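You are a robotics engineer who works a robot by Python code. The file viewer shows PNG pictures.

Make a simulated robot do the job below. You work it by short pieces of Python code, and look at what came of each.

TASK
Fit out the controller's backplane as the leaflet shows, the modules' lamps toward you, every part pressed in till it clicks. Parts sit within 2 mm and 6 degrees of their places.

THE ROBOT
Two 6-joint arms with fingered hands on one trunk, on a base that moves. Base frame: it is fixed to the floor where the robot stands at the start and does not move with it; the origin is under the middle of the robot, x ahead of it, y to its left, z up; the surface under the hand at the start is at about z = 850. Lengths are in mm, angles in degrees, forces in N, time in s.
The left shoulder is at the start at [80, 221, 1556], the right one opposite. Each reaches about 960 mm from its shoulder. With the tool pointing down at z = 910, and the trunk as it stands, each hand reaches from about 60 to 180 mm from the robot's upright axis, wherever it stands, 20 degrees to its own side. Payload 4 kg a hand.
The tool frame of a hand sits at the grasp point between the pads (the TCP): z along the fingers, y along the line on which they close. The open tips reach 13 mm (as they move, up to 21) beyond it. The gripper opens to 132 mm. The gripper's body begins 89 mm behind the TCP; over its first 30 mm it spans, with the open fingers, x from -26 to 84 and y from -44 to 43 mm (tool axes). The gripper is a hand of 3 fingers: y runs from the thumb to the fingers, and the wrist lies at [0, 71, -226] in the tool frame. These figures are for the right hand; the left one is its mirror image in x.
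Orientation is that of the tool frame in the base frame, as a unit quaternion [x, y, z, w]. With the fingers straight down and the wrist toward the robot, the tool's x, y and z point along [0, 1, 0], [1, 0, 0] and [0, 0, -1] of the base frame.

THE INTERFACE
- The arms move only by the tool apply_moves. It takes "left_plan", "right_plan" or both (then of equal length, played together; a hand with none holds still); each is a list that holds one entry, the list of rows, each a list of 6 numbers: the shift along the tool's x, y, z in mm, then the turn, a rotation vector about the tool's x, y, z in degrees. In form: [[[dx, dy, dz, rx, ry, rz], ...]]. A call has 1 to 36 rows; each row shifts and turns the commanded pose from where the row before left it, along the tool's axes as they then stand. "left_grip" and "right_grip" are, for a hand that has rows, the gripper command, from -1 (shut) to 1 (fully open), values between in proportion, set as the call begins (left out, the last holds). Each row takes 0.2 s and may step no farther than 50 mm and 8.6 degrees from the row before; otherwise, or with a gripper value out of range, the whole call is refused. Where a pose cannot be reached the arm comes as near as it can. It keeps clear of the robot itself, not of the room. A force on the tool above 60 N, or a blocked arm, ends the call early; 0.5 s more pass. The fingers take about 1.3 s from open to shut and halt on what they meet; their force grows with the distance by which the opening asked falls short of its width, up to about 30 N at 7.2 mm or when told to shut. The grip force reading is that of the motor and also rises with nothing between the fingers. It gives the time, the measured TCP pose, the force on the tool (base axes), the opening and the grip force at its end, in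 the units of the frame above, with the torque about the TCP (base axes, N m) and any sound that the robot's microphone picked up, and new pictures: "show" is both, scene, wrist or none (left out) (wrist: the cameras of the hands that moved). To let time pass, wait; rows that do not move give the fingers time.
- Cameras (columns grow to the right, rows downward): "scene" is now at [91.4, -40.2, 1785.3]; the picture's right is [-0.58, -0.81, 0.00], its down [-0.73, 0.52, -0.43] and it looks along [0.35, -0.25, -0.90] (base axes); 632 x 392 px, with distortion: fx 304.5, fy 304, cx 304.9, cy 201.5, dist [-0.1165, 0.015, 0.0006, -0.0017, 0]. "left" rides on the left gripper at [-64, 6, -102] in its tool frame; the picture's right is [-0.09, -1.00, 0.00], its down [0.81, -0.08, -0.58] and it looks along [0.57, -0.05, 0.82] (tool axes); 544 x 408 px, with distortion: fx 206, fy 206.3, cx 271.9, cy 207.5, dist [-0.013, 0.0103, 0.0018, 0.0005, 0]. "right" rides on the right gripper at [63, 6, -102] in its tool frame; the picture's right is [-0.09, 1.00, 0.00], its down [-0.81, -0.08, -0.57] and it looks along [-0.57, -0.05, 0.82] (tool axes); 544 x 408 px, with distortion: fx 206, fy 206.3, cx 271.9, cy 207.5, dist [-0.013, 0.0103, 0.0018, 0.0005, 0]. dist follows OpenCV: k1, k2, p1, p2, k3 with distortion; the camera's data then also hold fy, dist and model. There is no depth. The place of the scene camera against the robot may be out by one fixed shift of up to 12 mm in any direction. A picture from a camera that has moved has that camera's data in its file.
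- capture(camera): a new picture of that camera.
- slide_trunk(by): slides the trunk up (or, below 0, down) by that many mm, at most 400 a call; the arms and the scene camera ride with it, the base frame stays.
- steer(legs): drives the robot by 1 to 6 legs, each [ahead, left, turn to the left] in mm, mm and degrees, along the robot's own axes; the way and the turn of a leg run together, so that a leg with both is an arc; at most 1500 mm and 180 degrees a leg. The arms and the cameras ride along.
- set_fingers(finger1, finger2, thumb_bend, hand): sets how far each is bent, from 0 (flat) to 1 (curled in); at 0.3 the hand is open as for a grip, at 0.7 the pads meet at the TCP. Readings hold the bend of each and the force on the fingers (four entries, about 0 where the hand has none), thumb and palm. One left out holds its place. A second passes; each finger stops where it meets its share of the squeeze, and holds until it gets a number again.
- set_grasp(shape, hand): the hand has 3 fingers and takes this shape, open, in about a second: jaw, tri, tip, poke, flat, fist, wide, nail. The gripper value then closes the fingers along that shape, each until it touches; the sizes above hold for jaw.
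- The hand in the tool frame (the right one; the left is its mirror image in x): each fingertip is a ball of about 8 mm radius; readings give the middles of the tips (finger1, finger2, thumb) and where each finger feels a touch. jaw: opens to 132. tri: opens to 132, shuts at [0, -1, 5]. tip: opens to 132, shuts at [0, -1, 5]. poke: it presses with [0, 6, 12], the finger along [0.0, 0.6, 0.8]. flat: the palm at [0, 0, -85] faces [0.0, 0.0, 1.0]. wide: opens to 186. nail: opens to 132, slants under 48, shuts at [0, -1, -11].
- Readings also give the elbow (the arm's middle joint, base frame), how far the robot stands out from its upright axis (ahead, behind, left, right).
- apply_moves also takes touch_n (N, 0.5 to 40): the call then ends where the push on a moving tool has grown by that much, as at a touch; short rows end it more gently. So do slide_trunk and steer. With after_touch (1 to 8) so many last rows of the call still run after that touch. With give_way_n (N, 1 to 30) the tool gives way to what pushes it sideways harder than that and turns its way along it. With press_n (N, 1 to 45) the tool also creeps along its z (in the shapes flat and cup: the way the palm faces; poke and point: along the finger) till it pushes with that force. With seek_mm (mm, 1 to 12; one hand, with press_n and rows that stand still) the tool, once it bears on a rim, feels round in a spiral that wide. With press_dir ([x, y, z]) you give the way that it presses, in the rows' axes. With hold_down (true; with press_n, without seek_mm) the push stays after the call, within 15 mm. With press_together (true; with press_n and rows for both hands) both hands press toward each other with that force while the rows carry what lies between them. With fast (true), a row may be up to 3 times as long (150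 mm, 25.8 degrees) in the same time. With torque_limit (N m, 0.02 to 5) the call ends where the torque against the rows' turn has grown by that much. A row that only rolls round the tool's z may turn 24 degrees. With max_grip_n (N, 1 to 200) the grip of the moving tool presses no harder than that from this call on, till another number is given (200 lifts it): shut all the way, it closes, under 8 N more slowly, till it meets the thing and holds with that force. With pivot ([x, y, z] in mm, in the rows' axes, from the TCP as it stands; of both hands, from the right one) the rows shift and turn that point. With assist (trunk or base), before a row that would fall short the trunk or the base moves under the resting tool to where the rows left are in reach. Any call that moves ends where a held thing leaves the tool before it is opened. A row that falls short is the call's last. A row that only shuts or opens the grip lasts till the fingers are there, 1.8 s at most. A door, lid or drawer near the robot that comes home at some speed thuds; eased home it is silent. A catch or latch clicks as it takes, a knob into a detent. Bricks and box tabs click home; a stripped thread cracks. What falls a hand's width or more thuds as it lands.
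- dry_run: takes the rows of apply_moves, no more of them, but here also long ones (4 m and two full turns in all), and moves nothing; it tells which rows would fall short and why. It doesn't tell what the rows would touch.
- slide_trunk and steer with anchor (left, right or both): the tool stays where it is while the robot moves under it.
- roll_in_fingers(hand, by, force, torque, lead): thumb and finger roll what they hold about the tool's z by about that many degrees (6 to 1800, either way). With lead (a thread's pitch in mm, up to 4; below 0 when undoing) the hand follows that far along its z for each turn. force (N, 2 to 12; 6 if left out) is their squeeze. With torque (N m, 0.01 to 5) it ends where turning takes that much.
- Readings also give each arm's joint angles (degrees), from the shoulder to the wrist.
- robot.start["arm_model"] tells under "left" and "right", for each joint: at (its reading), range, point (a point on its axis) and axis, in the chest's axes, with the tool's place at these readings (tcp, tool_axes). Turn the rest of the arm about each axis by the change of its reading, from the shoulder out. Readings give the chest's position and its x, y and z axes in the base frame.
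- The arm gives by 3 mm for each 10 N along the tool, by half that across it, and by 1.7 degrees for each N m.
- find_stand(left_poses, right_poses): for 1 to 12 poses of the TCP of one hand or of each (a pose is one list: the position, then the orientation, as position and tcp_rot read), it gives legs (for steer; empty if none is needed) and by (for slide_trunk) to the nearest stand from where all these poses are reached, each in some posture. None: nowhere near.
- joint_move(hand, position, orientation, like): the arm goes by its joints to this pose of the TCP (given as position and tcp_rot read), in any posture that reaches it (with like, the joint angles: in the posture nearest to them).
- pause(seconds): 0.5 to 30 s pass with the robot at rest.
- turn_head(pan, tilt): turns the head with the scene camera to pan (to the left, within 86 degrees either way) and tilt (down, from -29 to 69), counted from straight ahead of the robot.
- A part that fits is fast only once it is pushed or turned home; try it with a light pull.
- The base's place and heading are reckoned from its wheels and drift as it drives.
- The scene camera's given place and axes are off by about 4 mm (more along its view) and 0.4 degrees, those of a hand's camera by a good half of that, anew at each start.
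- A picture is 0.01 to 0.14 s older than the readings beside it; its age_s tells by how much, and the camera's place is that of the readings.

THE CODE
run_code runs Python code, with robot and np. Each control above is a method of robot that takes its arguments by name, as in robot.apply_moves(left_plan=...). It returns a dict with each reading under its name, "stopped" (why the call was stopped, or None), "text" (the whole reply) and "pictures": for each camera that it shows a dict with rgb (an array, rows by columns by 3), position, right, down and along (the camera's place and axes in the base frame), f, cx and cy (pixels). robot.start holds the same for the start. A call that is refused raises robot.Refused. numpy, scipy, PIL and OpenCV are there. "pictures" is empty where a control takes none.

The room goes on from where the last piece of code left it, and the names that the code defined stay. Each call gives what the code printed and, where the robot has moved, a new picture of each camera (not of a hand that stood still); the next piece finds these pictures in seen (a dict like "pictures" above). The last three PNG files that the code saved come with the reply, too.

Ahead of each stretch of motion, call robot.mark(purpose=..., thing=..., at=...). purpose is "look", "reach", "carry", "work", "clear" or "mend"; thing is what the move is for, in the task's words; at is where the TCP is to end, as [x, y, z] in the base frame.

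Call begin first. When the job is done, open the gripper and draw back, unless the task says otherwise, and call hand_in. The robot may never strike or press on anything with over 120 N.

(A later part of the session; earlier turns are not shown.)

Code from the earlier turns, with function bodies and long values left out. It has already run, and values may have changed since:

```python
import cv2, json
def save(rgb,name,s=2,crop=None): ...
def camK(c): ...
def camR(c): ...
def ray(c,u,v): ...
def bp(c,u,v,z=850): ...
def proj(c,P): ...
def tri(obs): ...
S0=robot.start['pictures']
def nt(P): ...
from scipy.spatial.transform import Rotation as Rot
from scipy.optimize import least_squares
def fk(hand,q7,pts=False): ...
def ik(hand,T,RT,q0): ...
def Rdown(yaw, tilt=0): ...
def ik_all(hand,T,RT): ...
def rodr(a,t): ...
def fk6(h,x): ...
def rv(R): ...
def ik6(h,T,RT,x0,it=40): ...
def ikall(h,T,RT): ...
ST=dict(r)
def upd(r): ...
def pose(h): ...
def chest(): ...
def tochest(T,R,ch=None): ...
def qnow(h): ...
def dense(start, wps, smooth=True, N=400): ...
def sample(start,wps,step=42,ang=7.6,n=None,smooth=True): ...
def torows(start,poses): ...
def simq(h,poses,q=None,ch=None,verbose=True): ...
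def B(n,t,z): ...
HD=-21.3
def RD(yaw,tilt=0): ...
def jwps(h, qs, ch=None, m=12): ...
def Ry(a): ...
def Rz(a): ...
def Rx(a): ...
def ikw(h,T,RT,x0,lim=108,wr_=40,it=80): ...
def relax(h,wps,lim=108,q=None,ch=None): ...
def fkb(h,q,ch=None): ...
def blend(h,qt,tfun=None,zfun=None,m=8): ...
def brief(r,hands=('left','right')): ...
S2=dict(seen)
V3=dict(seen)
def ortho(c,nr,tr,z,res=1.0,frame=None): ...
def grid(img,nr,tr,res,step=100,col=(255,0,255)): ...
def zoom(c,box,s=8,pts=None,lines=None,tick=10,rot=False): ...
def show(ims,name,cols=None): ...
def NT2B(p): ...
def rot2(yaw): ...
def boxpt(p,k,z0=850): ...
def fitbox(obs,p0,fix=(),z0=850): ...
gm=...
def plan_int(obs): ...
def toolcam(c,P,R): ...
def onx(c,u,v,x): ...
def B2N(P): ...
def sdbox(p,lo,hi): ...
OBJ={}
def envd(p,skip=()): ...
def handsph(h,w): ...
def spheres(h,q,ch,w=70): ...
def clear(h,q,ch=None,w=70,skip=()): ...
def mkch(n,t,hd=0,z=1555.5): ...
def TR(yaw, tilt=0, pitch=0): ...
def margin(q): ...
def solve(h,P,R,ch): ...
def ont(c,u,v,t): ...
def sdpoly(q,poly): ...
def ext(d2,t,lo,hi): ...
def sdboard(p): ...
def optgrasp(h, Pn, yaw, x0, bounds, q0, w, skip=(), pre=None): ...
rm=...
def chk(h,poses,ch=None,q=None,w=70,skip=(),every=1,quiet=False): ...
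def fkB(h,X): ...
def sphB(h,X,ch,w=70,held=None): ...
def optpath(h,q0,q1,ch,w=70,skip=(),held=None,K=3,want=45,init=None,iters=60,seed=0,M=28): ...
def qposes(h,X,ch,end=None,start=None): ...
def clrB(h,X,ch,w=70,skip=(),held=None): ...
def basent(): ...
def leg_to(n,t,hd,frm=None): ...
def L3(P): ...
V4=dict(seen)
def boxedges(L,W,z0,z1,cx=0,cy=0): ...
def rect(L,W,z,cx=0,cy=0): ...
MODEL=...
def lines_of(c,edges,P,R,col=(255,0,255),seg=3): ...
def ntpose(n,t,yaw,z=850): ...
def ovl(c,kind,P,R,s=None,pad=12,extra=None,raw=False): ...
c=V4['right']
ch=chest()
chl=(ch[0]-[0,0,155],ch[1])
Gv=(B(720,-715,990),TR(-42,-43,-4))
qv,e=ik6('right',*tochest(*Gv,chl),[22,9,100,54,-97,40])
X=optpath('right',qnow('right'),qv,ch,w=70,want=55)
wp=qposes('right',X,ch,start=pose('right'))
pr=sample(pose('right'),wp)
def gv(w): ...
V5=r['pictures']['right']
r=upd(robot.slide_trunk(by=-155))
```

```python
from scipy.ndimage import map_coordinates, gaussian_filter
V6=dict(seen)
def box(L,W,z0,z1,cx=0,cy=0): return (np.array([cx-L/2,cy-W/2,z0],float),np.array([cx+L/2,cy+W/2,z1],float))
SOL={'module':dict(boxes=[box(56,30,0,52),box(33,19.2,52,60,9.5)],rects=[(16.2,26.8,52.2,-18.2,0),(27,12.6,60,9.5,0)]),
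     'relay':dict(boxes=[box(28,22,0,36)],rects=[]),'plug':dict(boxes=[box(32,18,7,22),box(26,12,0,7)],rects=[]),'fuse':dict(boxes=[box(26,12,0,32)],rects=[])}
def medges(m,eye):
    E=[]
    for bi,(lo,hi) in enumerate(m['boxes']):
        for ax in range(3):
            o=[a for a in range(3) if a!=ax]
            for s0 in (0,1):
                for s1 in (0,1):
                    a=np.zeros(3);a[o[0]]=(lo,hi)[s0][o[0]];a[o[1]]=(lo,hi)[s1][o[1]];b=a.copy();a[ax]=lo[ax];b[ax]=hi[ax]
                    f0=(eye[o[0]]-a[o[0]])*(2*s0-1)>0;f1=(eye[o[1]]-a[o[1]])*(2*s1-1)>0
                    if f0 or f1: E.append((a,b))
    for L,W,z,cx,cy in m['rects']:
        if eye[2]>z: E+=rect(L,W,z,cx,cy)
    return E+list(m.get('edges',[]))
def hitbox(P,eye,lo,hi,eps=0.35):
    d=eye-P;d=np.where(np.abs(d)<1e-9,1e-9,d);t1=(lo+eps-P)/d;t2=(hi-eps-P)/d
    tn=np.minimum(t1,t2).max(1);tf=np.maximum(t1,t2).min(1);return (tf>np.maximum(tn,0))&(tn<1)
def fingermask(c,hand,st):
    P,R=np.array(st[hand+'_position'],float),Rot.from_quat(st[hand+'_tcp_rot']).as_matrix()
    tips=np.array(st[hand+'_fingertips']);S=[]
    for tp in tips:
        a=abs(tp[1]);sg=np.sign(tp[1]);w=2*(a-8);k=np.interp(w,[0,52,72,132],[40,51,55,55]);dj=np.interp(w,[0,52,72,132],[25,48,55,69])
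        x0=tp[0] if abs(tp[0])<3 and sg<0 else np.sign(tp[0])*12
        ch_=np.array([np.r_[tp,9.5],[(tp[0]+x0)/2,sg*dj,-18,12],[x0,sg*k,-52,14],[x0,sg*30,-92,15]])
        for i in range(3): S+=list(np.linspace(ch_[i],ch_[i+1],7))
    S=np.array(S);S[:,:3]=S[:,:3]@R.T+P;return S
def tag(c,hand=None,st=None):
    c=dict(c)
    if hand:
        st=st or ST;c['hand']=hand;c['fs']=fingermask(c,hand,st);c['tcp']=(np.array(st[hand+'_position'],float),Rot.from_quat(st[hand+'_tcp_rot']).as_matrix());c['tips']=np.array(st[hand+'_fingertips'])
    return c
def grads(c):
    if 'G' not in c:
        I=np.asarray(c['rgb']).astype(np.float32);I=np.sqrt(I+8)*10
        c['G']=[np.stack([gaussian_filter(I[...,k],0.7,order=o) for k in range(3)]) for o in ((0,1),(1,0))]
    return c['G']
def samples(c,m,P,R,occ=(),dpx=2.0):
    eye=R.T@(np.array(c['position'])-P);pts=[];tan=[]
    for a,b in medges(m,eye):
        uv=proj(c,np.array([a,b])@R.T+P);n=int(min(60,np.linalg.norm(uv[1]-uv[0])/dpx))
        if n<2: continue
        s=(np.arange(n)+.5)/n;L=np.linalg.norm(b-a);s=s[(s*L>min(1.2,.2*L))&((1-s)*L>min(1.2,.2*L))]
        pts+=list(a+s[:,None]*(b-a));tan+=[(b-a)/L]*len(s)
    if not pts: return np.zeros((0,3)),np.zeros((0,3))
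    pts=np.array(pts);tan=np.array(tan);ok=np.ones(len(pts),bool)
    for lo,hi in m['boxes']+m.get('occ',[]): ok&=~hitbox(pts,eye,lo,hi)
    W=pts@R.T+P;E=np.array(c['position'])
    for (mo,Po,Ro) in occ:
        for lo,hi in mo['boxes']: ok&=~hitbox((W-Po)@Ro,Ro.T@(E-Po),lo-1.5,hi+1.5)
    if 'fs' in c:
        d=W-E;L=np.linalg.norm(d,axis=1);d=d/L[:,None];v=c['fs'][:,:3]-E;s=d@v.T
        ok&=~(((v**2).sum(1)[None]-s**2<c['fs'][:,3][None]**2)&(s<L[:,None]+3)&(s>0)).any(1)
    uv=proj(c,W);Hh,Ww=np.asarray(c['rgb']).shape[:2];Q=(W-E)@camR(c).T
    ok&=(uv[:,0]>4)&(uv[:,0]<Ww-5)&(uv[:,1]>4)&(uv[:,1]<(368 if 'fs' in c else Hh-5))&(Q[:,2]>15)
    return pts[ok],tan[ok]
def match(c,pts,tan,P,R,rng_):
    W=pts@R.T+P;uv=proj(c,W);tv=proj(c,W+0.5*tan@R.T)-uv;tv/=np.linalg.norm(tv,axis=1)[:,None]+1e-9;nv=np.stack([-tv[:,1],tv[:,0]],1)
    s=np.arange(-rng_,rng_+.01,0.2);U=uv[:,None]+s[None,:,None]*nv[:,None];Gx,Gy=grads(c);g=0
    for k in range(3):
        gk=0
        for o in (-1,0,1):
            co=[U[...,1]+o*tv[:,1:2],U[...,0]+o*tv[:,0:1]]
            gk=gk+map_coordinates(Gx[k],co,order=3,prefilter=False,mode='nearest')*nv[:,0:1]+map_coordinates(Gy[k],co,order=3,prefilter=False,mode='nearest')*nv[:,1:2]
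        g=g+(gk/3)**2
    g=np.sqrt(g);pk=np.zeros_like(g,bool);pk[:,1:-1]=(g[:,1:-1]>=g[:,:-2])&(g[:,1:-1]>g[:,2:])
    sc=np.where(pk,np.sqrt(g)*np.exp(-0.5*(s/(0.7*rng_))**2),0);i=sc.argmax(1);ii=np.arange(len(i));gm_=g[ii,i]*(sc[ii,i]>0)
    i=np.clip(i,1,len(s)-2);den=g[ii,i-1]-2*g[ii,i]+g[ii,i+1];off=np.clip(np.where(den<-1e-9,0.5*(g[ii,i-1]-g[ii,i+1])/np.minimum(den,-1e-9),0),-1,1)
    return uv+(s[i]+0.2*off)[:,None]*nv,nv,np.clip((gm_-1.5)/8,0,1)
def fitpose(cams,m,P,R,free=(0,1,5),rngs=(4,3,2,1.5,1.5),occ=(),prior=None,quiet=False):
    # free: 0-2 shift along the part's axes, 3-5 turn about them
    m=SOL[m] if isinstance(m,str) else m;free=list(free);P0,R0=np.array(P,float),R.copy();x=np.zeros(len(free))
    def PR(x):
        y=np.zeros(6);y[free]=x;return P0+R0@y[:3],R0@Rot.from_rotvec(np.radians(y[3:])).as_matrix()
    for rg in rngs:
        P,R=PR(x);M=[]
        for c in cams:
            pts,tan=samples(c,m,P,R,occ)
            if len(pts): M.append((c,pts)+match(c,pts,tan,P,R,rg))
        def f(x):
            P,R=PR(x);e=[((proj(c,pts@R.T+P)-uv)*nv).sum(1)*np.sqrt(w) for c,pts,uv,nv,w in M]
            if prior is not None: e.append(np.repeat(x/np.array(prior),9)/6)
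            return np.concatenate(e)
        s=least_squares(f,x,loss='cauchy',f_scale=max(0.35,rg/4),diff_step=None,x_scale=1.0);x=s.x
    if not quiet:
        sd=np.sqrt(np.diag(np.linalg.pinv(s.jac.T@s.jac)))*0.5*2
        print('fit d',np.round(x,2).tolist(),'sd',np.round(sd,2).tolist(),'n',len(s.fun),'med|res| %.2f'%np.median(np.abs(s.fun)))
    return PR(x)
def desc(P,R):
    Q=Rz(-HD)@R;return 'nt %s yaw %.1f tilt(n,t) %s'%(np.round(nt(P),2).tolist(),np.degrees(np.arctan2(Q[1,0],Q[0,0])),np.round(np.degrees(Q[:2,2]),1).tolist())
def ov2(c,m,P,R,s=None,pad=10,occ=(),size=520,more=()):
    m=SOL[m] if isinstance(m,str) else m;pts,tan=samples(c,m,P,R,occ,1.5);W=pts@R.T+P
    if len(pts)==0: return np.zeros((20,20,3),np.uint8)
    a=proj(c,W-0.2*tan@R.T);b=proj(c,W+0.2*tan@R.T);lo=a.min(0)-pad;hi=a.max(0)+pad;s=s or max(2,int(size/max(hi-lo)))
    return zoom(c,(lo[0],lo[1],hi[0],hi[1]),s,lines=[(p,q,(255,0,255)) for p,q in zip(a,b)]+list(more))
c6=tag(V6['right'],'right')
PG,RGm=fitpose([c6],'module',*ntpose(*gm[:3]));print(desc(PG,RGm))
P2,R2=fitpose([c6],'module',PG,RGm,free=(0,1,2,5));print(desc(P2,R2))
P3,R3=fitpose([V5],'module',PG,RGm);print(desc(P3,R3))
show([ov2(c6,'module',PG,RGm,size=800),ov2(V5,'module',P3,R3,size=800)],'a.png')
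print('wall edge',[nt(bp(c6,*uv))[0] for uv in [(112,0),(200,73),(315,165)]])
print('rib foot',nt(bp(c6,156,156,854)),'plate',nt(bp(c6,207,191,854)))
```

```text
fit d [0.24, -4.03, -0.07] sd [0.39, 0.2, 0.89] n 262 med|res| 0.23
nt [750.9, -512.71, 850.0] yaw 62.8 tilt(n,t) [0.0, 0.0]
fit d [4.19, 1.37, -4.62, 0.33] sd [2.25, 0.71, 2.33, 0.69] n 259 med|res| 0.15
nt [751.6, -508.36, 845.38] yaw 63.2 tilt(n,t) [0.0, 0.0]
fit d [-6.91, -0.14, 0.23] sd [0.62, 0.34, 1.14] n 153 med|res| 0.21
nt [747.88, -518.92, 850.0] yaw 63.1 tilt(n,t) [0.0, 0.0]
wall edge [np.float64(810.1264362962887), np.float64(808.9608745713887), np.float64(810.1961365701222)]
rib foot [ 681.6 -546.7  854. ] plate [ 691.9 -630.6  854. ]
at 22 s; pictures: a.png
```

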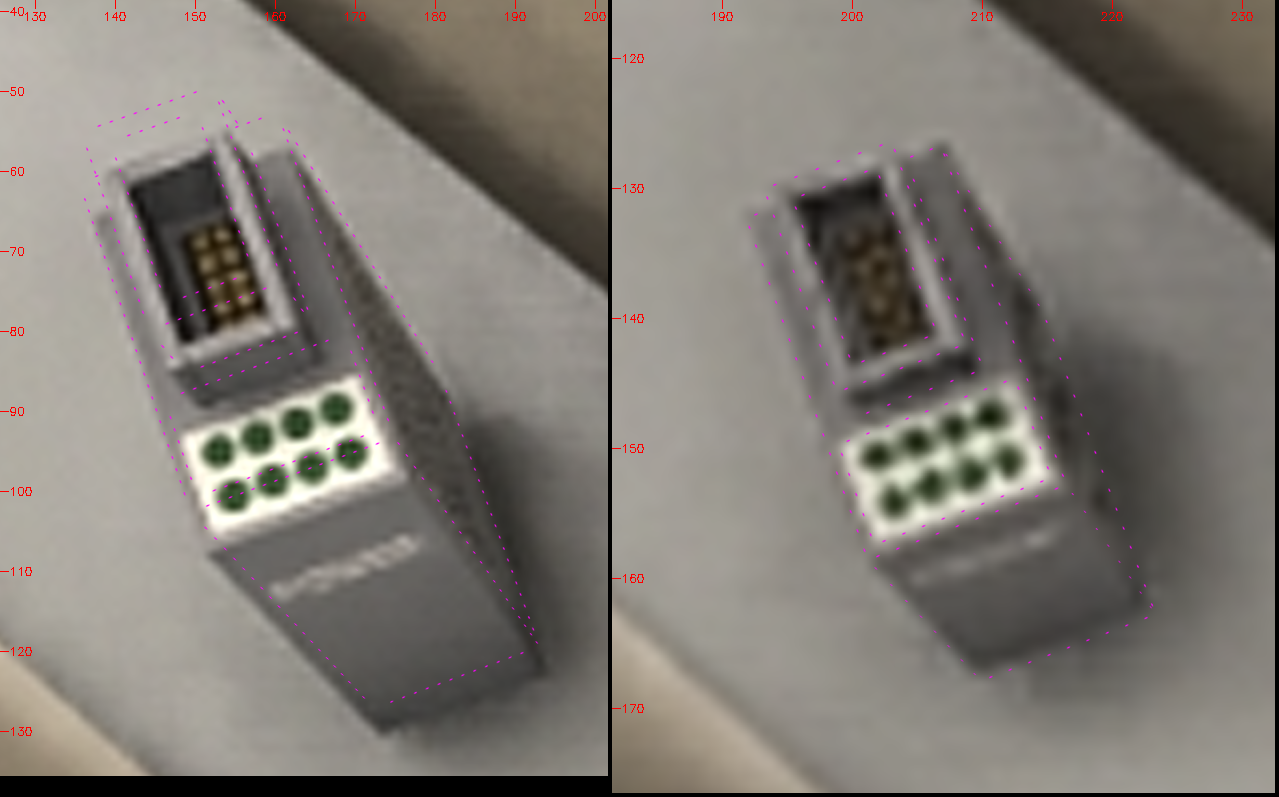

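```python
def score(c,pts,tan,P,R):
    W=pts@R.T+P;uv=proj(c,W);tv=proj(c,W+0.5*tan@R.T)-uv;tv/=np.linalg.norm(tv,axis=1)[:,None]+1e-9
    Gx,Gy=grads(c);co=[uv[:,1],uv[:,0]];g=0
    for k in range(3): g=g+(-map_coordinates(Gx[k],co,order=1)*tv[:,1]+map_coordinates(Gy[k],co,order=1)*tv[:,0])**2
    return np.minimum(np.sqrt(g),14).sum()
def coarse(cams,m,P,R,span=(9,9,0,0,0,6),occ=(),n=2500,seed=0):
    m=SOL[m] if isinstance(m,str) else m;S=[(c,)+samples(c,m,P,R,occ,2.5) for c in cams];S=[s for s in S if len(s[1])];span=np.array(span,float);rng=np.random.default_rng(seed)
    def PR(y): return P+R@y[:3],R@cv2.Rodrigues(np.radians(y[3:]))[0]
    def f(y):
        p,r_=PR(y);return sum(score(c,a,b,p,r_) for c,a,b in S)
    Y=rng.uniform(-1,1,(n,6))*span;Y[0]=0;v=np.array([f(y) for y in Y]);best=[]
    for i in np.argsort(-v)[:5]:
        y,fy=Y[i],v[i]
        for k in range(80):
            y2=y+rng.normal(size=6)*np.minimum(span,5)*0.15*(1-k/100);f2=f(y2)
            if f2>fy: y,fy=y2,f2
        best.append((fy,y))
    return PR(max(best,key=lambda a:a[0])[1])
def locate(cams,m,P,R,span=(9,9,0,0,0,6),free=(0,1,5),occ=(),prior=None):
    P,R=coarse(cams,m,P,R,span,occ);P,R=fitpose(cams,m,P,R,free,(2,1.5,1.2),occ,prior);print('  ',desc(P,R));return P,R
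PG,RGm=locate([c6],'module',*ntpose(*gm[:3]))
P2,R2=fitpose([c6],'module',PG,RGm,free=(0,1,2,5),rngs=(1.5,1.2,1.2));print(desc(P2,R2))
P3,R3=fitpose([c6,V5],'module',PG,RGm,free=(0,1,2,5),rngs=(1.5,1.2,1.2));print(desc(P3,R3))
show([ov2(c6,'module',PG,RGm,size=800),ov2(V5,'module',P3,R3,size=800)],'a.png')
```

```text
fit d [-0.19, 0.26, -0.93] sd [0.42, 0.15, 0.43] n 260 med|res| 0.23
   nt [747.97, -518.86, 850.0] yaw 62.9 tilt(n,t) [0.0, 0.0]
fit d [-0.02, -0.01, 0.02, 0.0] sd [1.71, 0.54, 1.68, 0.48] n 260 med|res| 0.22
nt [747.96, -518.89, 850.02] yaw 62.9 tilt(n,t) [0.0, 0.0]
fit d [0.08, 0.04, -0.1, 0.01] sd [0.98, 0.33, 1.08, 0.42] n 413 med|res| 0.21
nt [747.96, -518.78, 849.9] yaw 62.9 tilt(n,t) [0.0, 0.0]
at 22 s; pictures: a.png
```

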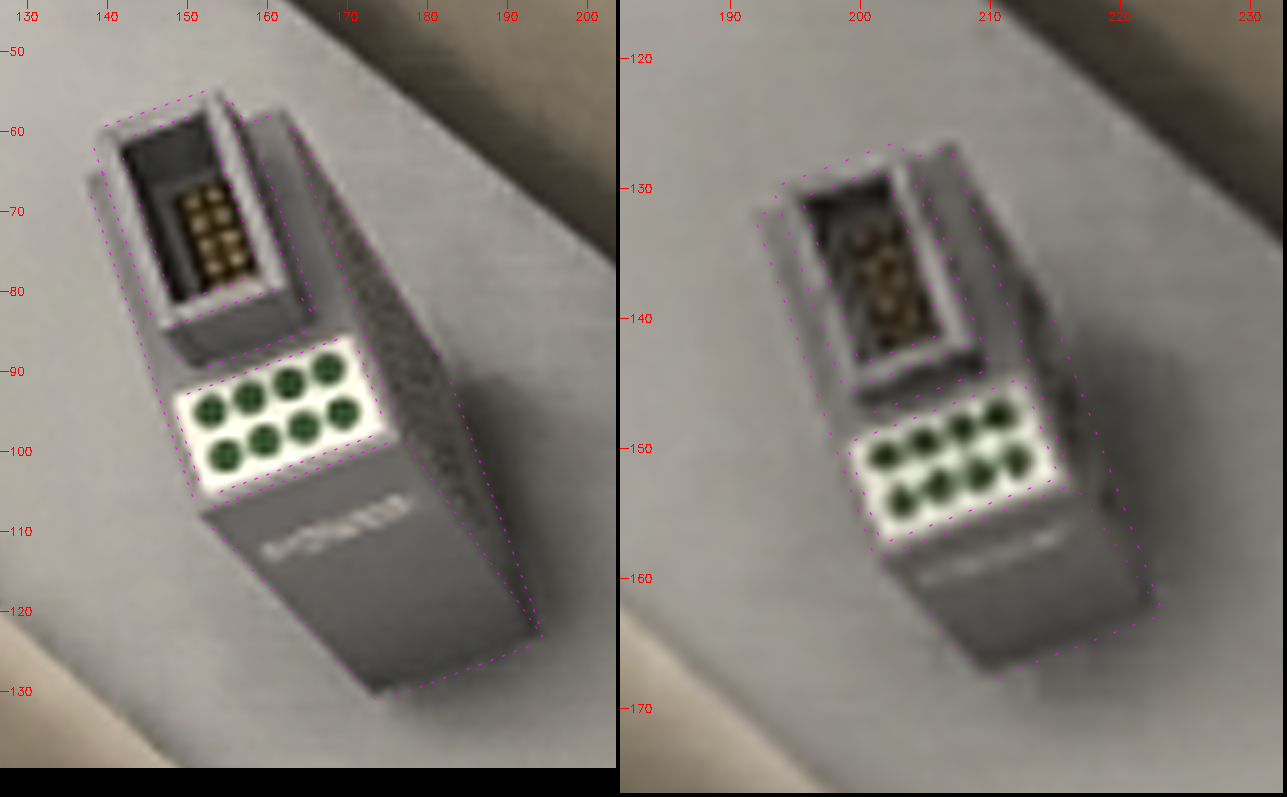

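```python
ax=Rz(62.9)@[1,0,0];Mc=np.array([748,-518.8,0])
RG=TR(-27.1,-37,2)
Pg=Mc-3*ax+[0,0,890];Pp=Pg-22*ax+[0,0,38]
wp=[(B(733,-630,968),TR(-31,-40,0)),(B(*Pp),RG)]
pr=sample(pose('right'),wp,step=25)
q=chk('right',pr,w=52)
pr2=sample(pr[-1],[(B(*Pg),RG)],step=12);chk('right',pr2,q=q,w=52)
print(robot.dry_run(right_plan=[torows(pose('right'),pr+pr2)])['text'])
```

```text
0 [ 724.5 -694.1  986. ] [  18.2   21.8   89.2   57.2 -108.2   46.8] e0.0 45 finger-wall
1 [ 728.1 -671.5  980.4] [  16.    24.3   84.6   57.  -108.8   45.1] e0.0 39 finger-wall
2 [ 731.1 -649.   974. ] [  13.9   27.    79.5   56.8 -109.3   43.1] e0.0 33 finger-wall
3 [ 733.3 -626.7  966.9] [  11.8   29.6   74.1   56.3 -109.3   40.9] e0.0 29 finger-wall
4 [ 734.9 -604.6  958.7] [   9.6   31.4   70.1   55.5 -107.8   40.1] e0.0 27 finger-wall
5 [ 736.1 -583.   949.4] [   7.5   33.3   65.5   54.7 -106.    39. ] e0.0 25 finger-wall
6 [ 736.7 -561.8  939.1] [   5.5   35.4   60.4   54.  -104.1   37.5] e0.0 20 finger-board
7 [ 736.6 -541.1  928. ] [   3.6   37.8   54.5   53.3 -102.    35.7] e0.0 14 finger-board
worst (14.5, 'finger-board', 7) max e 0.0 min margin 1
0 [ 739.1 -536.2  918.5] [   3.2   38.9   51.    52.9 -100.2   34. ] e0.0 14 finger-board
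1 [ 741.6 -531.3  909. ] [  2.8  40.2  47.2  52.6 -98.4  32.1] e0.0 14 finger-board
2 [ 744.1 -526.4  899.5] [  2.4  41.7  42.8  52.4 -96.3  30.1] e0.0 15 finger-board
3 [ 746.6 -521.5  890. ] [  2.1  43.6  37.6  52.2 -94.1  27.7] e0.0 13 finger-wall
worst (12.6, 'finger-wall', 3) max e 0.0 min margin 10
every row is in reach
right fingertips at the last pose, as now bent (base frame): [[538.0, -772.0, 892.0], [524.0, -785.0, 878.0], [484.0, -728.0, 887.0]]
at 22 s; pictures: scene
```

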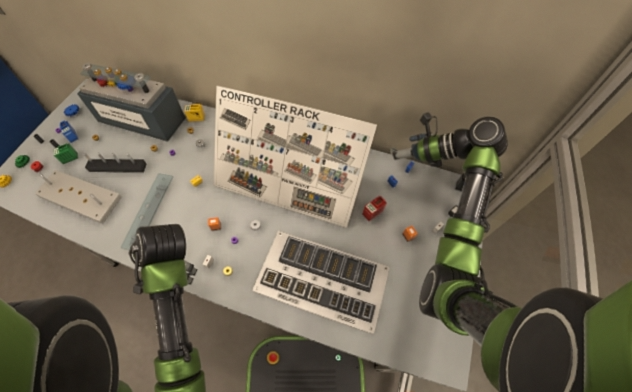

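```python
def drawsph(c,h,box_,s=7,w=52):
    cs,rad,names=spheres(h,qnow(h),chest(),w);P=NT2B(cs);im=zoom(c,box_,s,tick=0);uv=proj(c,P)
    for p,r_,u in zip(P,rad,uv):
        d=(p-c['position'])@c['along'];cv2.circle(im,(int((u[0]+.5-box_[0])*s),int((u[1]+.5-box_[1])*s)),int(r_/d*c['f']*s*0.95),(255,0,255),1)
    return im
show([drawsph(V6['scene'],'right',(380,100,520,230),6),zoom(V6['scene'],(380,100,520,230),6)],'a.png')
```

```text
at 22 s; pictures: a.png
```

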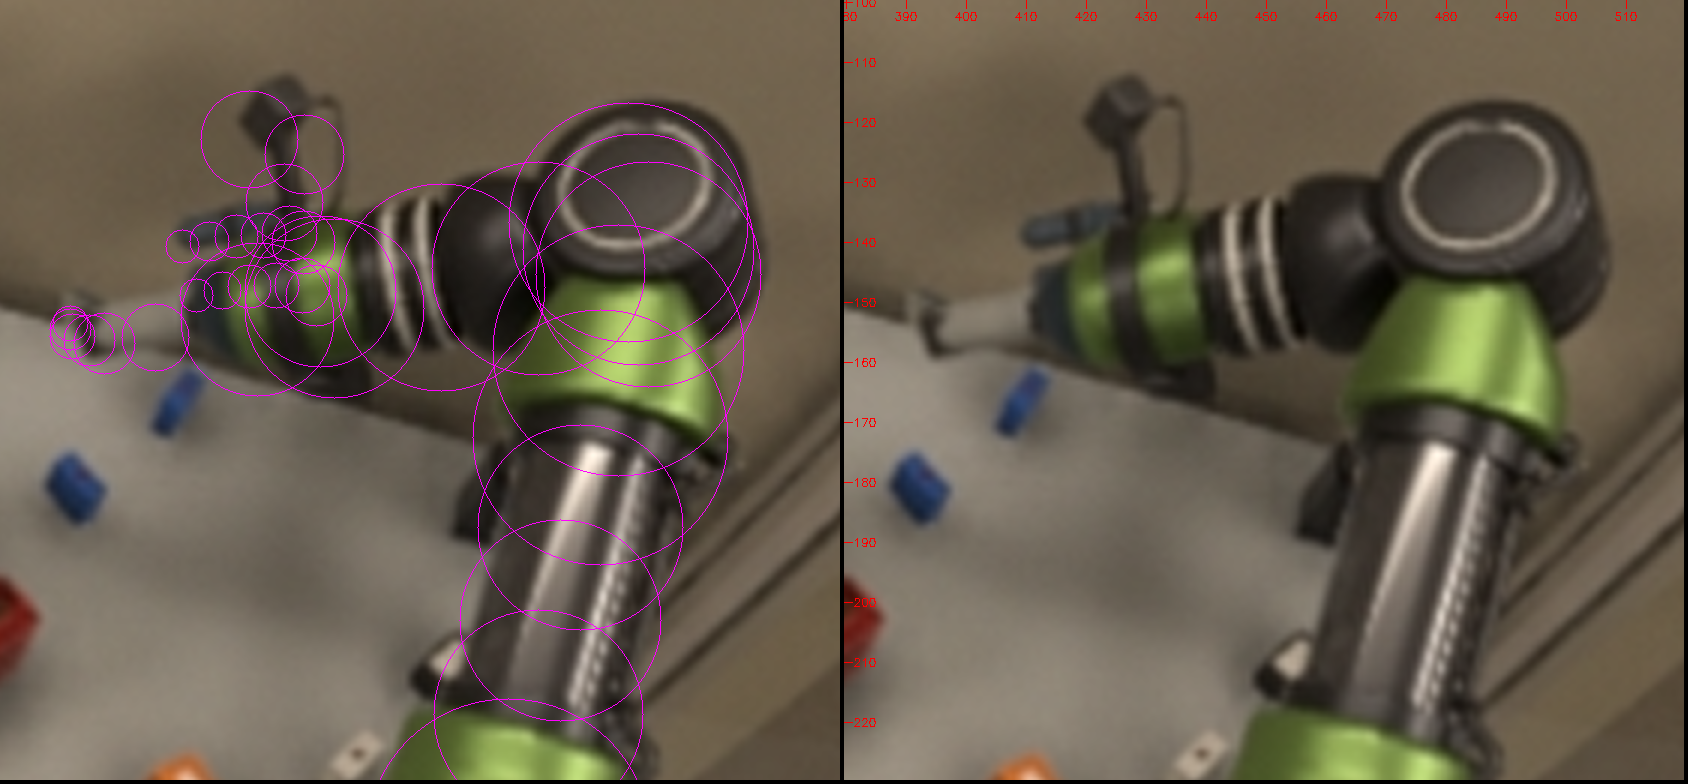

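```python
_hs=handsph
def handsph(h,w):
    S=_hs(h,w);sg=1 if h=='right' else -1
    S[3]=[72*sg,6,-114,20];S[4]=[68*sg,8,-137,14];return S
chk('right',pr+pr2,w=52,quiet=True)
def go(h,poses,grip=None,show_='wrist',**kw):
    rows=torows(pose(h),poses);a={h+'_plan':[rows]}
    if grip is not None: a[h+'_grip']=gv(grip) if grip>0 else -1.0
    r=upd(robot.apply_moves(show=show_,**a,**kw));brief(r,(h,))
    P,R=pose(h);print('  nt',np.round(nt(P),1),'err',np.round(B2N(P-poses[-1][0]),1),'rot err',np.round(np.degrees(Rz(-HD)@rv(R@poses[-1][1].T)),2).tolist())
    return r
def cam(h,r=None):
    return tag(r['pictures'][h],h,r)
r=go('right',pr);c7=cam('right',r)
P,R=locate([c7],'module',PG,RGm,span=(4,4,0,0,0,3))
P2,R2=fitpose([c7],'module',P,R,free=(0,1,2,5),rngs=(2,1.5,1.2));print(desc(P2,R2))
show([ov2(c7,'module',P2,R2,size=900)],'a.png')
```

```text
worst (12.6, 'finger-wall', 11) max e 0.0 min margin 1
t 23.8 stopped: None
right pos [ 488.2 -771.   928.6] F [-0.1  1.  -0.2] w 51.4 gf 0.0 q [   3.6   36.4   57.4   53.6 -102.8   36.5]
  > right joints allow a turn about the tool's z of: [130.0, -220.0]
  nt [ 734.9 -541.   928.6] err [-1.7  0.1  0.6] rot err [0.17, -0.11, 0.18]
fit d [-0.18, 0.11, 0.12] sd [0.11, 0.11, 0.4] n 290 med|res| 0.18
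   nt [746.39, -519.16, 850.0] yaw 62.6 tilt(n,t) [0.0, 0.0]
fit d [0.28, 0.11, -1.89, 0.43] sd [0.17, 0.1, 0.73, 0.35] n 284 med|res| 0.12
nt [746.42, -518.86, 848.11] yaw 63.1 tilt(n,t) [0.0, 0.0]
at 24 s; pictures: scene, right, a.png
```

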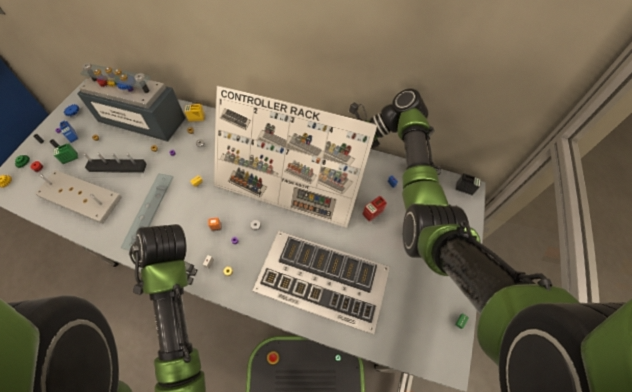

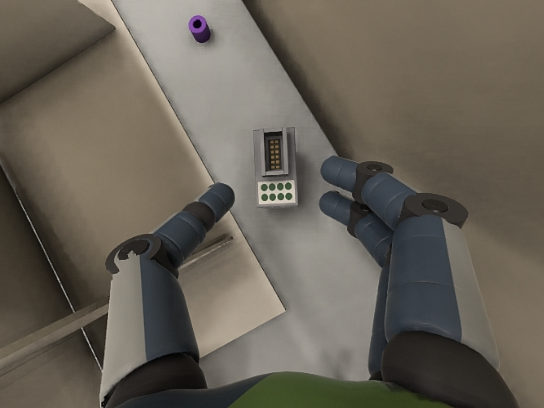

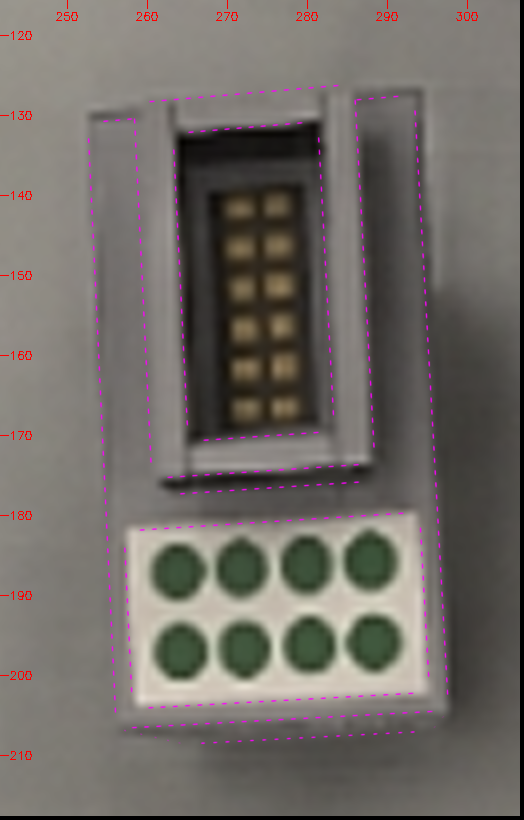

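```python
def ballpts(tc,C,rad=8,n=40):
    d=C-tc['position'];L=np.linalg.norm(d);d=d/L;a=np.cross(d,[0,1,0]);a/=np.linalg.norm(a);b=np.cross(d,a);th=np.linspace(0,2*np.pi,n,endpoint=False)
    return C-d*rad**2/L+rad*np.sqrt(1-rad**2/L**2)*(np.cos(th)[:,None]*a+np.sin(th)[:,None]*b)
tc=toolcam(c7,*c7['tcp']);print(tc['position'],c7['tips'])
pts=np.vstack([proj(tc,ballpts(tc,t_p)) for t_p in c7['tips']])
show([zoom(c7,(195,140,365,235),9,pts=pts)],'a.png')
```

```text
[  64.5    5.5 -101.3] [[ 12.2  33.8   5.3]
 [-11.5  34.4   4.4]
 [  0.2 -34.7   4.3]]
at 24 s; pictures: a.png
```

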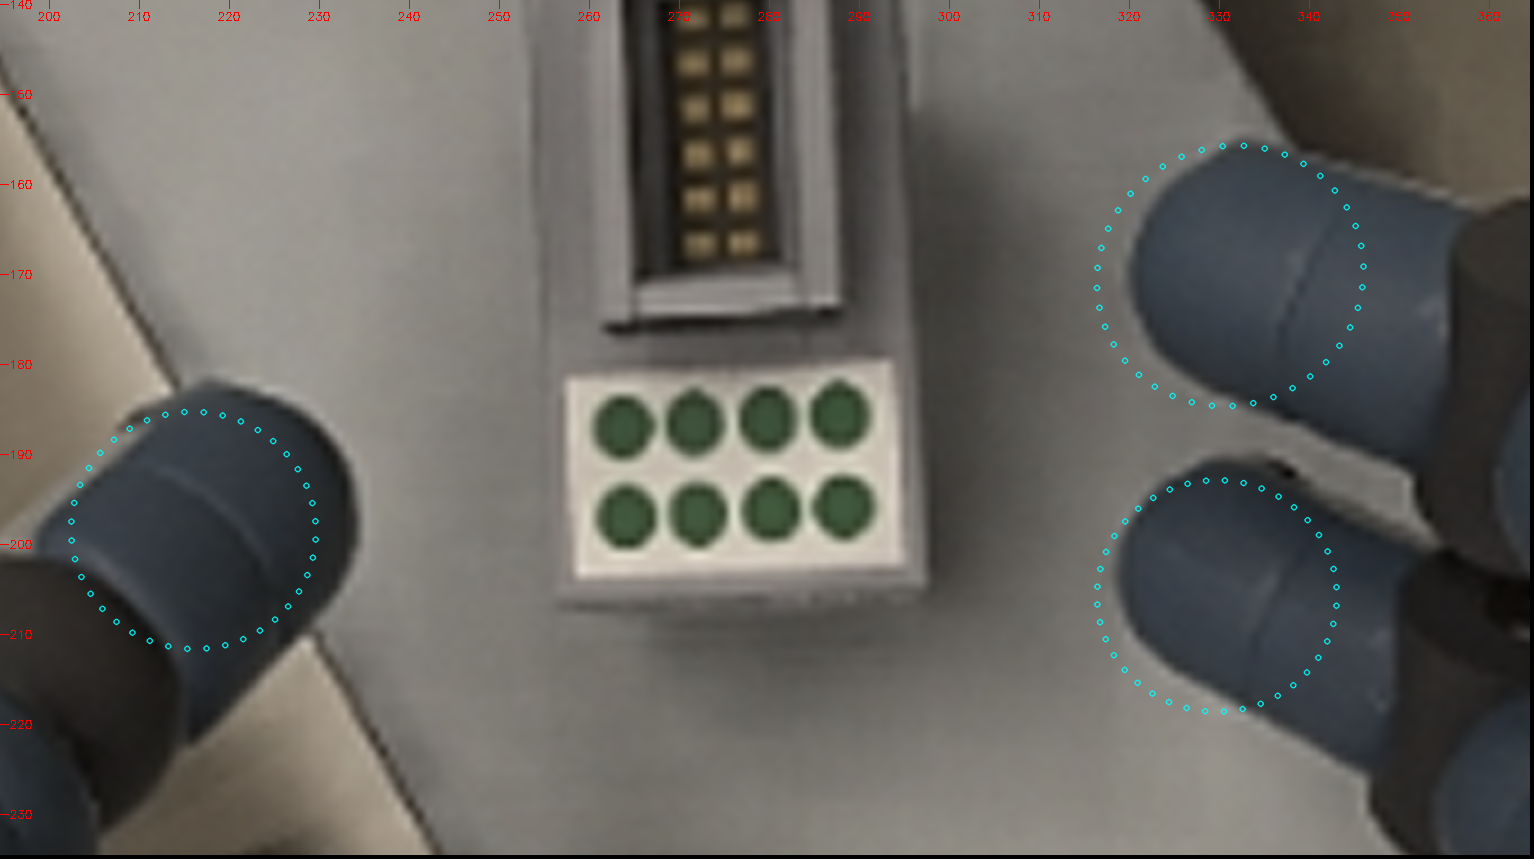

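```python
MOUNT0={'right':(np.array([63.,6,-102]),np.array([[-0.092,0.9958,0.0],[-0.8139,-0.0752,-0.5762],[-0.5738,-0.053,0.8173]])),
        'left':(np.array([-63.6,6,-102]),np.array([[-0.092,-0.9958,0.0],[0.8139,-0.0752,-0.5762],[0.5738,-0.053,0.8173]]))}
ms=[toolcam(c,*c['tcp']) for c in (c6,c7)]+[toolcam(S0['right'],np.array(robot.start['right_position']),Rot.from_quat(robot.start['right_tcp_rot']).as_matrix())]
for m in ms: print(m['position'],np.round(camR(m),4).tolist())
m=toolcam(S0['left'],np.array(robot.start['left_position']),Rot.from_quat(robot.start['left_tcp_rot']).as_matrix());print(m['position'],np.round(camR(m),4).tolist())
for h in MOUNT0:
    U,_,Vt=np.linalg.svd(MOUNT0[h][1]);MOUNT0[h]=(MOUNT0[h][0],U@Vt)
def mountcam(c,mt):
    d=dict(c);d['position']=mt[0];d['right'],d['down'],d['along']=mt[1];return d
def mnt(h,x): return (MOUNT0[h][0]+x[:3],MOUNT0[h][1]@Rot.from_rotvec(np.radians(x[3:6])).as_matrix().T)
def nomtips(h,w):
    s=1 if h=='right' else -1
    return np.array([[12*s,w/2+8,5],[-12*s,w/2+8,5],[0,-w/2-9,4.]])
def calib_tips(h,pics):
    x=np.zeros(8)
    for rg in (5,3,2,1.5):
        M=[]
        for c,w in pics:
            tc=mountcam(c,mnt(h,x));grads(c);tc['G']=c['G']
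            for k,tp in enumerate(nomtips(h,w)):
                rad=(8+x[6]) if k<2 else 9+x[7];P=ballpts(tc,tp,rad,60);T=np.roll(P,-1,0)-np.roll(P,1,0);T/=np.linalg.norm(T,axis=1)[:,None]
                ang={132:0.2,72:0.45,52:0.55}[w];dd=np.array([0,-np.sign(tp[1])*np.sin(ang+.25),np.cos(ang+.25)])
                ok=((P-tp)@dd>0.5)&((P-tp)[:,1]*np.sign(tp[1])<0)
                if k==1 and w>100: continue
                idx=np.where(ok)[0];M.append((c,tp,k,idx)+match(tc,P[idx],T[idx],np.zeros(3),np.eye(3),rg))
        def f(x):
            e=[]
            for c,tp,k,idx,uv,nv,w in M:
                tc=mountcam(c,mnt(h,x));P=ballpts(tc,tp,(8+x[6]) if k<2 else 9+x[7],60)[idx]
                e.append(((proj(tc,P)-uv)*nv).sum(1)*np.sqrt(w)*0.5)
            return np.concatenate(e+[x/np.array([2,2,2,.25,.25,.25,.5,.5])*0.7])
        s=least_squares(f,x,loss='soft_l1',f_scale=0.5);x=s.x
    print(h,np.round(x,2).tolist(),np.round(np.sqrt(np.diag(np.linalg.inv(s.jac.T@s.jac)))*.7,2).tolist(),np.median(np.abs(s.fun)));return x
xr=calib_tips('right',[(S0['right'],132),(V3['right'],72),(V4['right'],72),(S2['right'],72),(c6,52),(c7,52),(V5,52)])
xl=calib_tips('left',[(S0['left'],132),(V3['left'],72),(V4['left'],72),(S2['left'],72),(V6['left'],72)])
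ims=[]
for h,c,w,x in (('right',S0['right'],132,xr),('right',c7,52,xr),('left',S0['left'],132,xl),('left',V6['left'],72,xl)):
    tc=mountcam(c,mnt(h,x));pts=np.vstack([proj(tc,ballpts(tc,tp,(8+x[6]) if k<2 else 9+x[7],24)) for k,tp in enumerate(nomtips(h,w))])
    ims.append(zoom(c,(115,140,430,230),4.5,pts=pts,tick=0))
show(ims,'a.png',1)
```

```text
[  64.6    7.2 -102.6] [[-0.0939, 0.9955, 0.001], [-0.8157, -0.0764, -0.5735], [-0.5709, -0.0547, 0.8192]]
[  64.5    5.5 -101.3] [[-0.0913, 0.9958, 0.0019], [-0.8143, -0.0735, -0.5756], [-0.5732, -0.054, 0.8177]]
[  65.     5.2 -103.4] [[-0.0921, 0.9957, -0.0013], [-0.8147, -0.0761, -0.5748], [-0.5724, -0.0519, 0.8184]]
[ -62.4    6.5 -101. ] [[-0.093, -0.9957, 0.0004], [0.8128, -0.0761, -0.5774], [0.5751, -0.0534, 0.8164]]
right [2.95, -3.02, 0.17, -0.13, -0.85, -0.06, -0.31, -0.22] [1.18, 0.6, 0.86, 0.21, 0.64, 0.15, 0.15, 0.18] 0.2092547698119085
left [-0.15, -0.7, 1.86, -0.15, 0.16, 0.23, -0.65, -0.88] [0.62, 0.71, 0.61, 0.25, 0.34, 0.17, 0.18, 0.24] 0.1445547256748888
at 24 s; pictures: a.png
```

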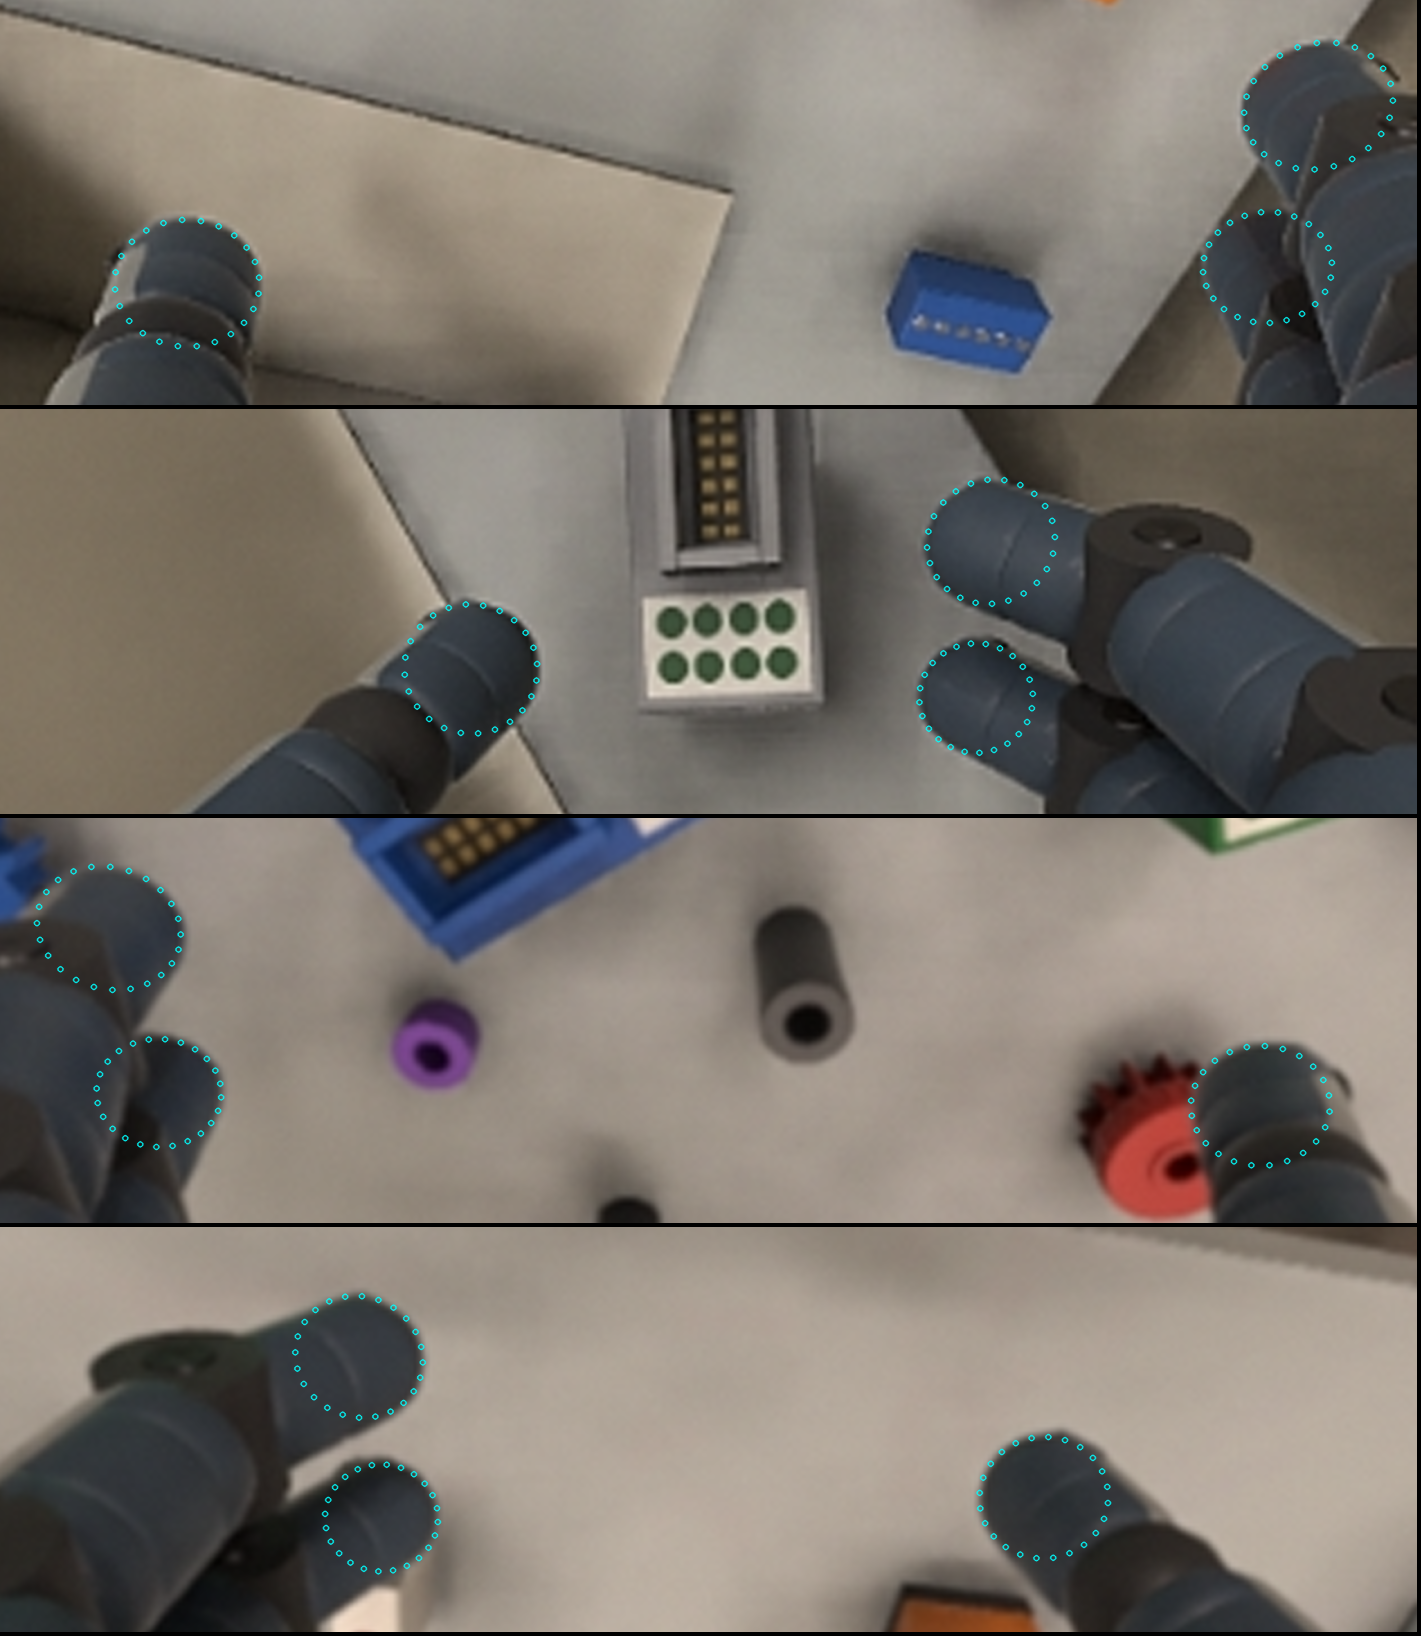

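```python
import inspect
def calib_tips(h,pics,dr=np.zeros(3)):
    x=np.zeros(5);full=lambda x:np.r_[x[:3],dr]
    for rg in (5,3,2,1.5):
        M=[]
        for c,w in pics:
            grads(c);tc=mountcam(c,mnt(h,full(x)))
            for k,tp in enumerate(nomtips(h,w)):
                rad=(8+x[3]) if k<2 else 9+x[4];P=ballpts(tc,tp,rad,60);T=np.roll(P,-1,0)-np.roll(P,1,0);T/=np.linalg.norm(T,axis=1)[:,None]
                ang={132:0.2,72:0.45,52:0.55}[w];dd=np.array([0,-np.sign(tp[1])*np.sin(ang+.25),np.cos(ang+.25)])
                ok=((P-tp)@dd>0.5)&((P-tp)[:,1]*np.sign(tp[1])<0)
                if k==1 and w>100: continue
                idx=np.where(ok)[0];M.append((c,tp,k,idx)+match(tc,P[idx],T[idx],np.zeros(3),np.eye(3),rg))
        def f(x):
            e=[]
            for c,tp,k,idx,uv,nv,w in M:
                tc=mountcam(c,mnt(h,full(x)));P=ballpts(tc,tp,(8+x[3]) if k<2 else 9+x[4],60)[idx]
                e.append(((proj(tc,P)-uv)*nv).sum(1)*np.sqrt(w)*0.5)
            return np.concatenate(e)
        s=least_squares(f,x,loss='soft_l1',f_scale=0.5);x=s.x
    print(h,np.round(x,2).tolist(),np.median(np.abs(s.fun)));return full(x)
TIPP={'right':[(S0['right'],132),(V3['right'],72),(V4['right'],72),(S2['right'],72),(c6,52),(c7,52),(V5,52)],'left':[(S0['left'],132),(V3['left'],72),(V4['left'],72),(S2['left'],72),(V6['left'],72)]}
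CAL={h:calib_tips(h,TIPP[h]) for h in TIPP}
GIVEN={'right':np.array([64.0,5.9,-102.3]),'left':np.array([-63.2,6.1,-101.6])}
def handpose_from(c,h):
    Rm=MOUNT0[h][1];R=camR(c).T@Rm;U,_,Vt=np.linalg.svd(R);R=U@Vt
    return np.array(c['position'])-R@GIVEN[h],R
def fixcam(c,h,tcp=None):
    # calibrated camera; hand pose = mean of the TCP reading and the one implied by the camera data
    d=dict(c);raw=c.get('raw',{k:np.array(c[k]) for k in('position','right','down','along')});d['raw']=raw
    P,R=handpose_from(raw,h);tcp=tcp or c.get('tcp0') or c.get('tcp')
    if tcp is not None:
        d['tcp0']=tcp;P=(P+tcp[0])/2;R=Rot.from_rotvec(rv(tcp[1]@R.T)/2).as_matrix()@R
    p,A=mnt(h,CAL[h]);d['position']=P+R@p;d['right'],d['down'],d['along']=A@R.T;d['tcp']=(P,R);d['hand']=h
    return d
def cam(h,r=None):
    return fixcam(tag(r['pictures'][h],h,r),h)
c7=fixcam(c7,'right');c6=fixcam(c6,'right');c5=fixcam(V5,'right');c4=fixcam(V4['right'],'right')
for c in (c7,c6,c5,c4): P,R=locate([c],'module',PG,RGm,span=(5,5,0,0,0,3))
P2,R2=fitpose([c7],'module',*locate([c7],'module',PG,RGm,span=(5,5,0,0,0,3)),free=(0,1,2,5),rngs=(2,1.5,1.2));print(desc(P2,R2))
print(nt(c7['tcp'][0]))
```

```text
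right [1.45, -2.73, -0.95, -0.32, -0.3] 0.218063252439972
left [0.19, 0.06, 1.74, -0.81, -0.74] 0.14322375946752708
fit d [-0.2, 0.18, 0.48] sd [0.11, 0.1, 0.38] n 286 med|res| 0.14
   nt [744.09, -518.53, 850.0] yaw 62.9 tilt(n,t) [0.0, 0.0]
fit d [-0.13, -0.01, 1.12] sd [0.41, 0.15, 0.43] n 260 med|res| 0.22
   nt [745.24, -517.25, 850.0] yaw 62.9 tilt(n,t) [0.0, 0.0]
fit d [0.03, 0.02, -0.09] sd [0.62, 0.34, 1.16] n 153 med|res| 0.20
   nt [745.95, -516.74, 850.0] yaw 63.0 tilt(n,t) [0.0, 0.0]
fit d [-0.1, -0.54, -1.96] sd [1.39, 0.65, 1.7] n 102 med|res| 0.23
   nt [745.78, -518.26, 850.0] yaw 62.6 tilt(n,t) [0.0, 0.0]
fit d [-0.2, 0.18, 0.48] sd [0.11, 0.1, 0.38] n 286 med|res| 0.14
   nt [744.09, -518.53, 850.0] yaw 62.9 tilt(n,t) [0.0, 0.0]
fit d [0.14, 0.04, -0.83, 0.14] sd [0.17, 0.1, 0.73, 0.35] n 284 med|res| 0.12
nt [744.12, -518.39, 849.17] yaw 63.0 tilt(n,t) [0.0, 0.0]
[ 734.9 -540.4  928.4]
at 24 s; pictures: none, as the robot has not moved
```

```python
EST={}
def upd(r):
    ST.update({k:v for k,v in r.items() if k not in('pictures',)})
    for h in ('left','right'):
        if h+'_position' not in r: continue
        tcp=(np.array(r[h+'_position'],float),Rot.from_quat(r[h+'_tcp_rot']).as_matrix())
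        EST[h]=fixcam(r['pictures'][h],h,tcp)['tcp'] if h in r.get('pictures',{}) else tcp
    return r
EST['right']=c7['tcp'];EST['left']=(np.array(ST['left_position'],float),Rot.from_quat(ST['left_tcp_rot']).as_matrix())
def pose(h): return EST[h]
def shut(h,grip=-1.0,show_='wrist',**kw):
    r=upd(robot.apply_moves(show=show_,**{h+'_plan':[[[0.]*6]],h+'_grip':grip},**kw));brief(r,(h,))
    print('  tips',r[h+'_fingertips'],'ff',r[h+'_finger forces'],'T',r[h+'_wrist_torque'],'nt',nt(pose(h)[0]));return r
Pg=np.array([744.1,-518.4,890])-3*ax
pr2=sample(pose('right'),[(B(*Pg),RG)],step=12);chk('right',pr2,w=52,quiet=True)
robot.mark(purpose='reach',thing='grey module',at=L3(B(*Pg)))
r=go('right',pr2,show_='none')
r=shut('right');c8=cam('right',r)
P,R=locate([c8],'module',*ntpose(744.1,-518.4,62.9),span=(3,3,0,0,0,3))
P2,R2=fitpose([c8],'module',P,R,free=(0,1,2,3,4,5),rngs=(2,1.5,1.2));print(desc(P2,R2))
show([ov2(c8,'module',P2,R2,size=900)],'a.png')
```

```text
worst (11.5, 'finger-board', 2) max e 0.0 min margin 9
t 25.0 stopped: None
right pos [ 504.3 -756.1  889.9] F [0.3 0.  0.1] w 51.4 gf 0.1 q [  2.1  41.1  42.7  52.5 -95.6  29.2]
  > right joints allow a turn about the tool's z of: [130.0, -220.0]
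  nt [ 744.5 -521.3  889.9] err [ 1.8 -0.2 -0.1] rot err [0.17, -0.11, 0.18]
t 26.9 stopped: None
right pos [ 504.  -756.   889.4] F [ 0.3 -0.9 -0.6] w 25.9 gf 30.3 q [  2.1  41.1  42.7  52.4 -95.5  29.2]
  > right joints allow a turn about the tool's z of: [130.0, -220.0]
  tips [[11.3, 21.1, 4.7], [-12.1, 21.1, 5.3], [0.0, -20.5, 2.8]] ff [15.3, 15.4, 0.0, 0.0, 30.7, 0.0] T [0.01, 0.03, -0.01] nt [ 744.1 -520.9  889.8]
fit d [-0.12, 0.3, 0.38] sd [0.06, 0.07, 0.3] n 387 med|res| 0.18
   nt [746.08, -519.78, 850.0] yaw 64.8 tilt(n,t) [0.0, 0.0]
fit d [1.14, 0.96, 0.15, 0.98, -1.27, 0.19] sd [1.18, 0.8, 0.37, 0.82, 1.33, 0.29] n 389 med|res| 0.20
nt [745.7, -518.34, 850.15] yaw 65.0 tilt(n,t) [0.4, -1.6]
at 27 s; pictures: scene, right, a.png
```

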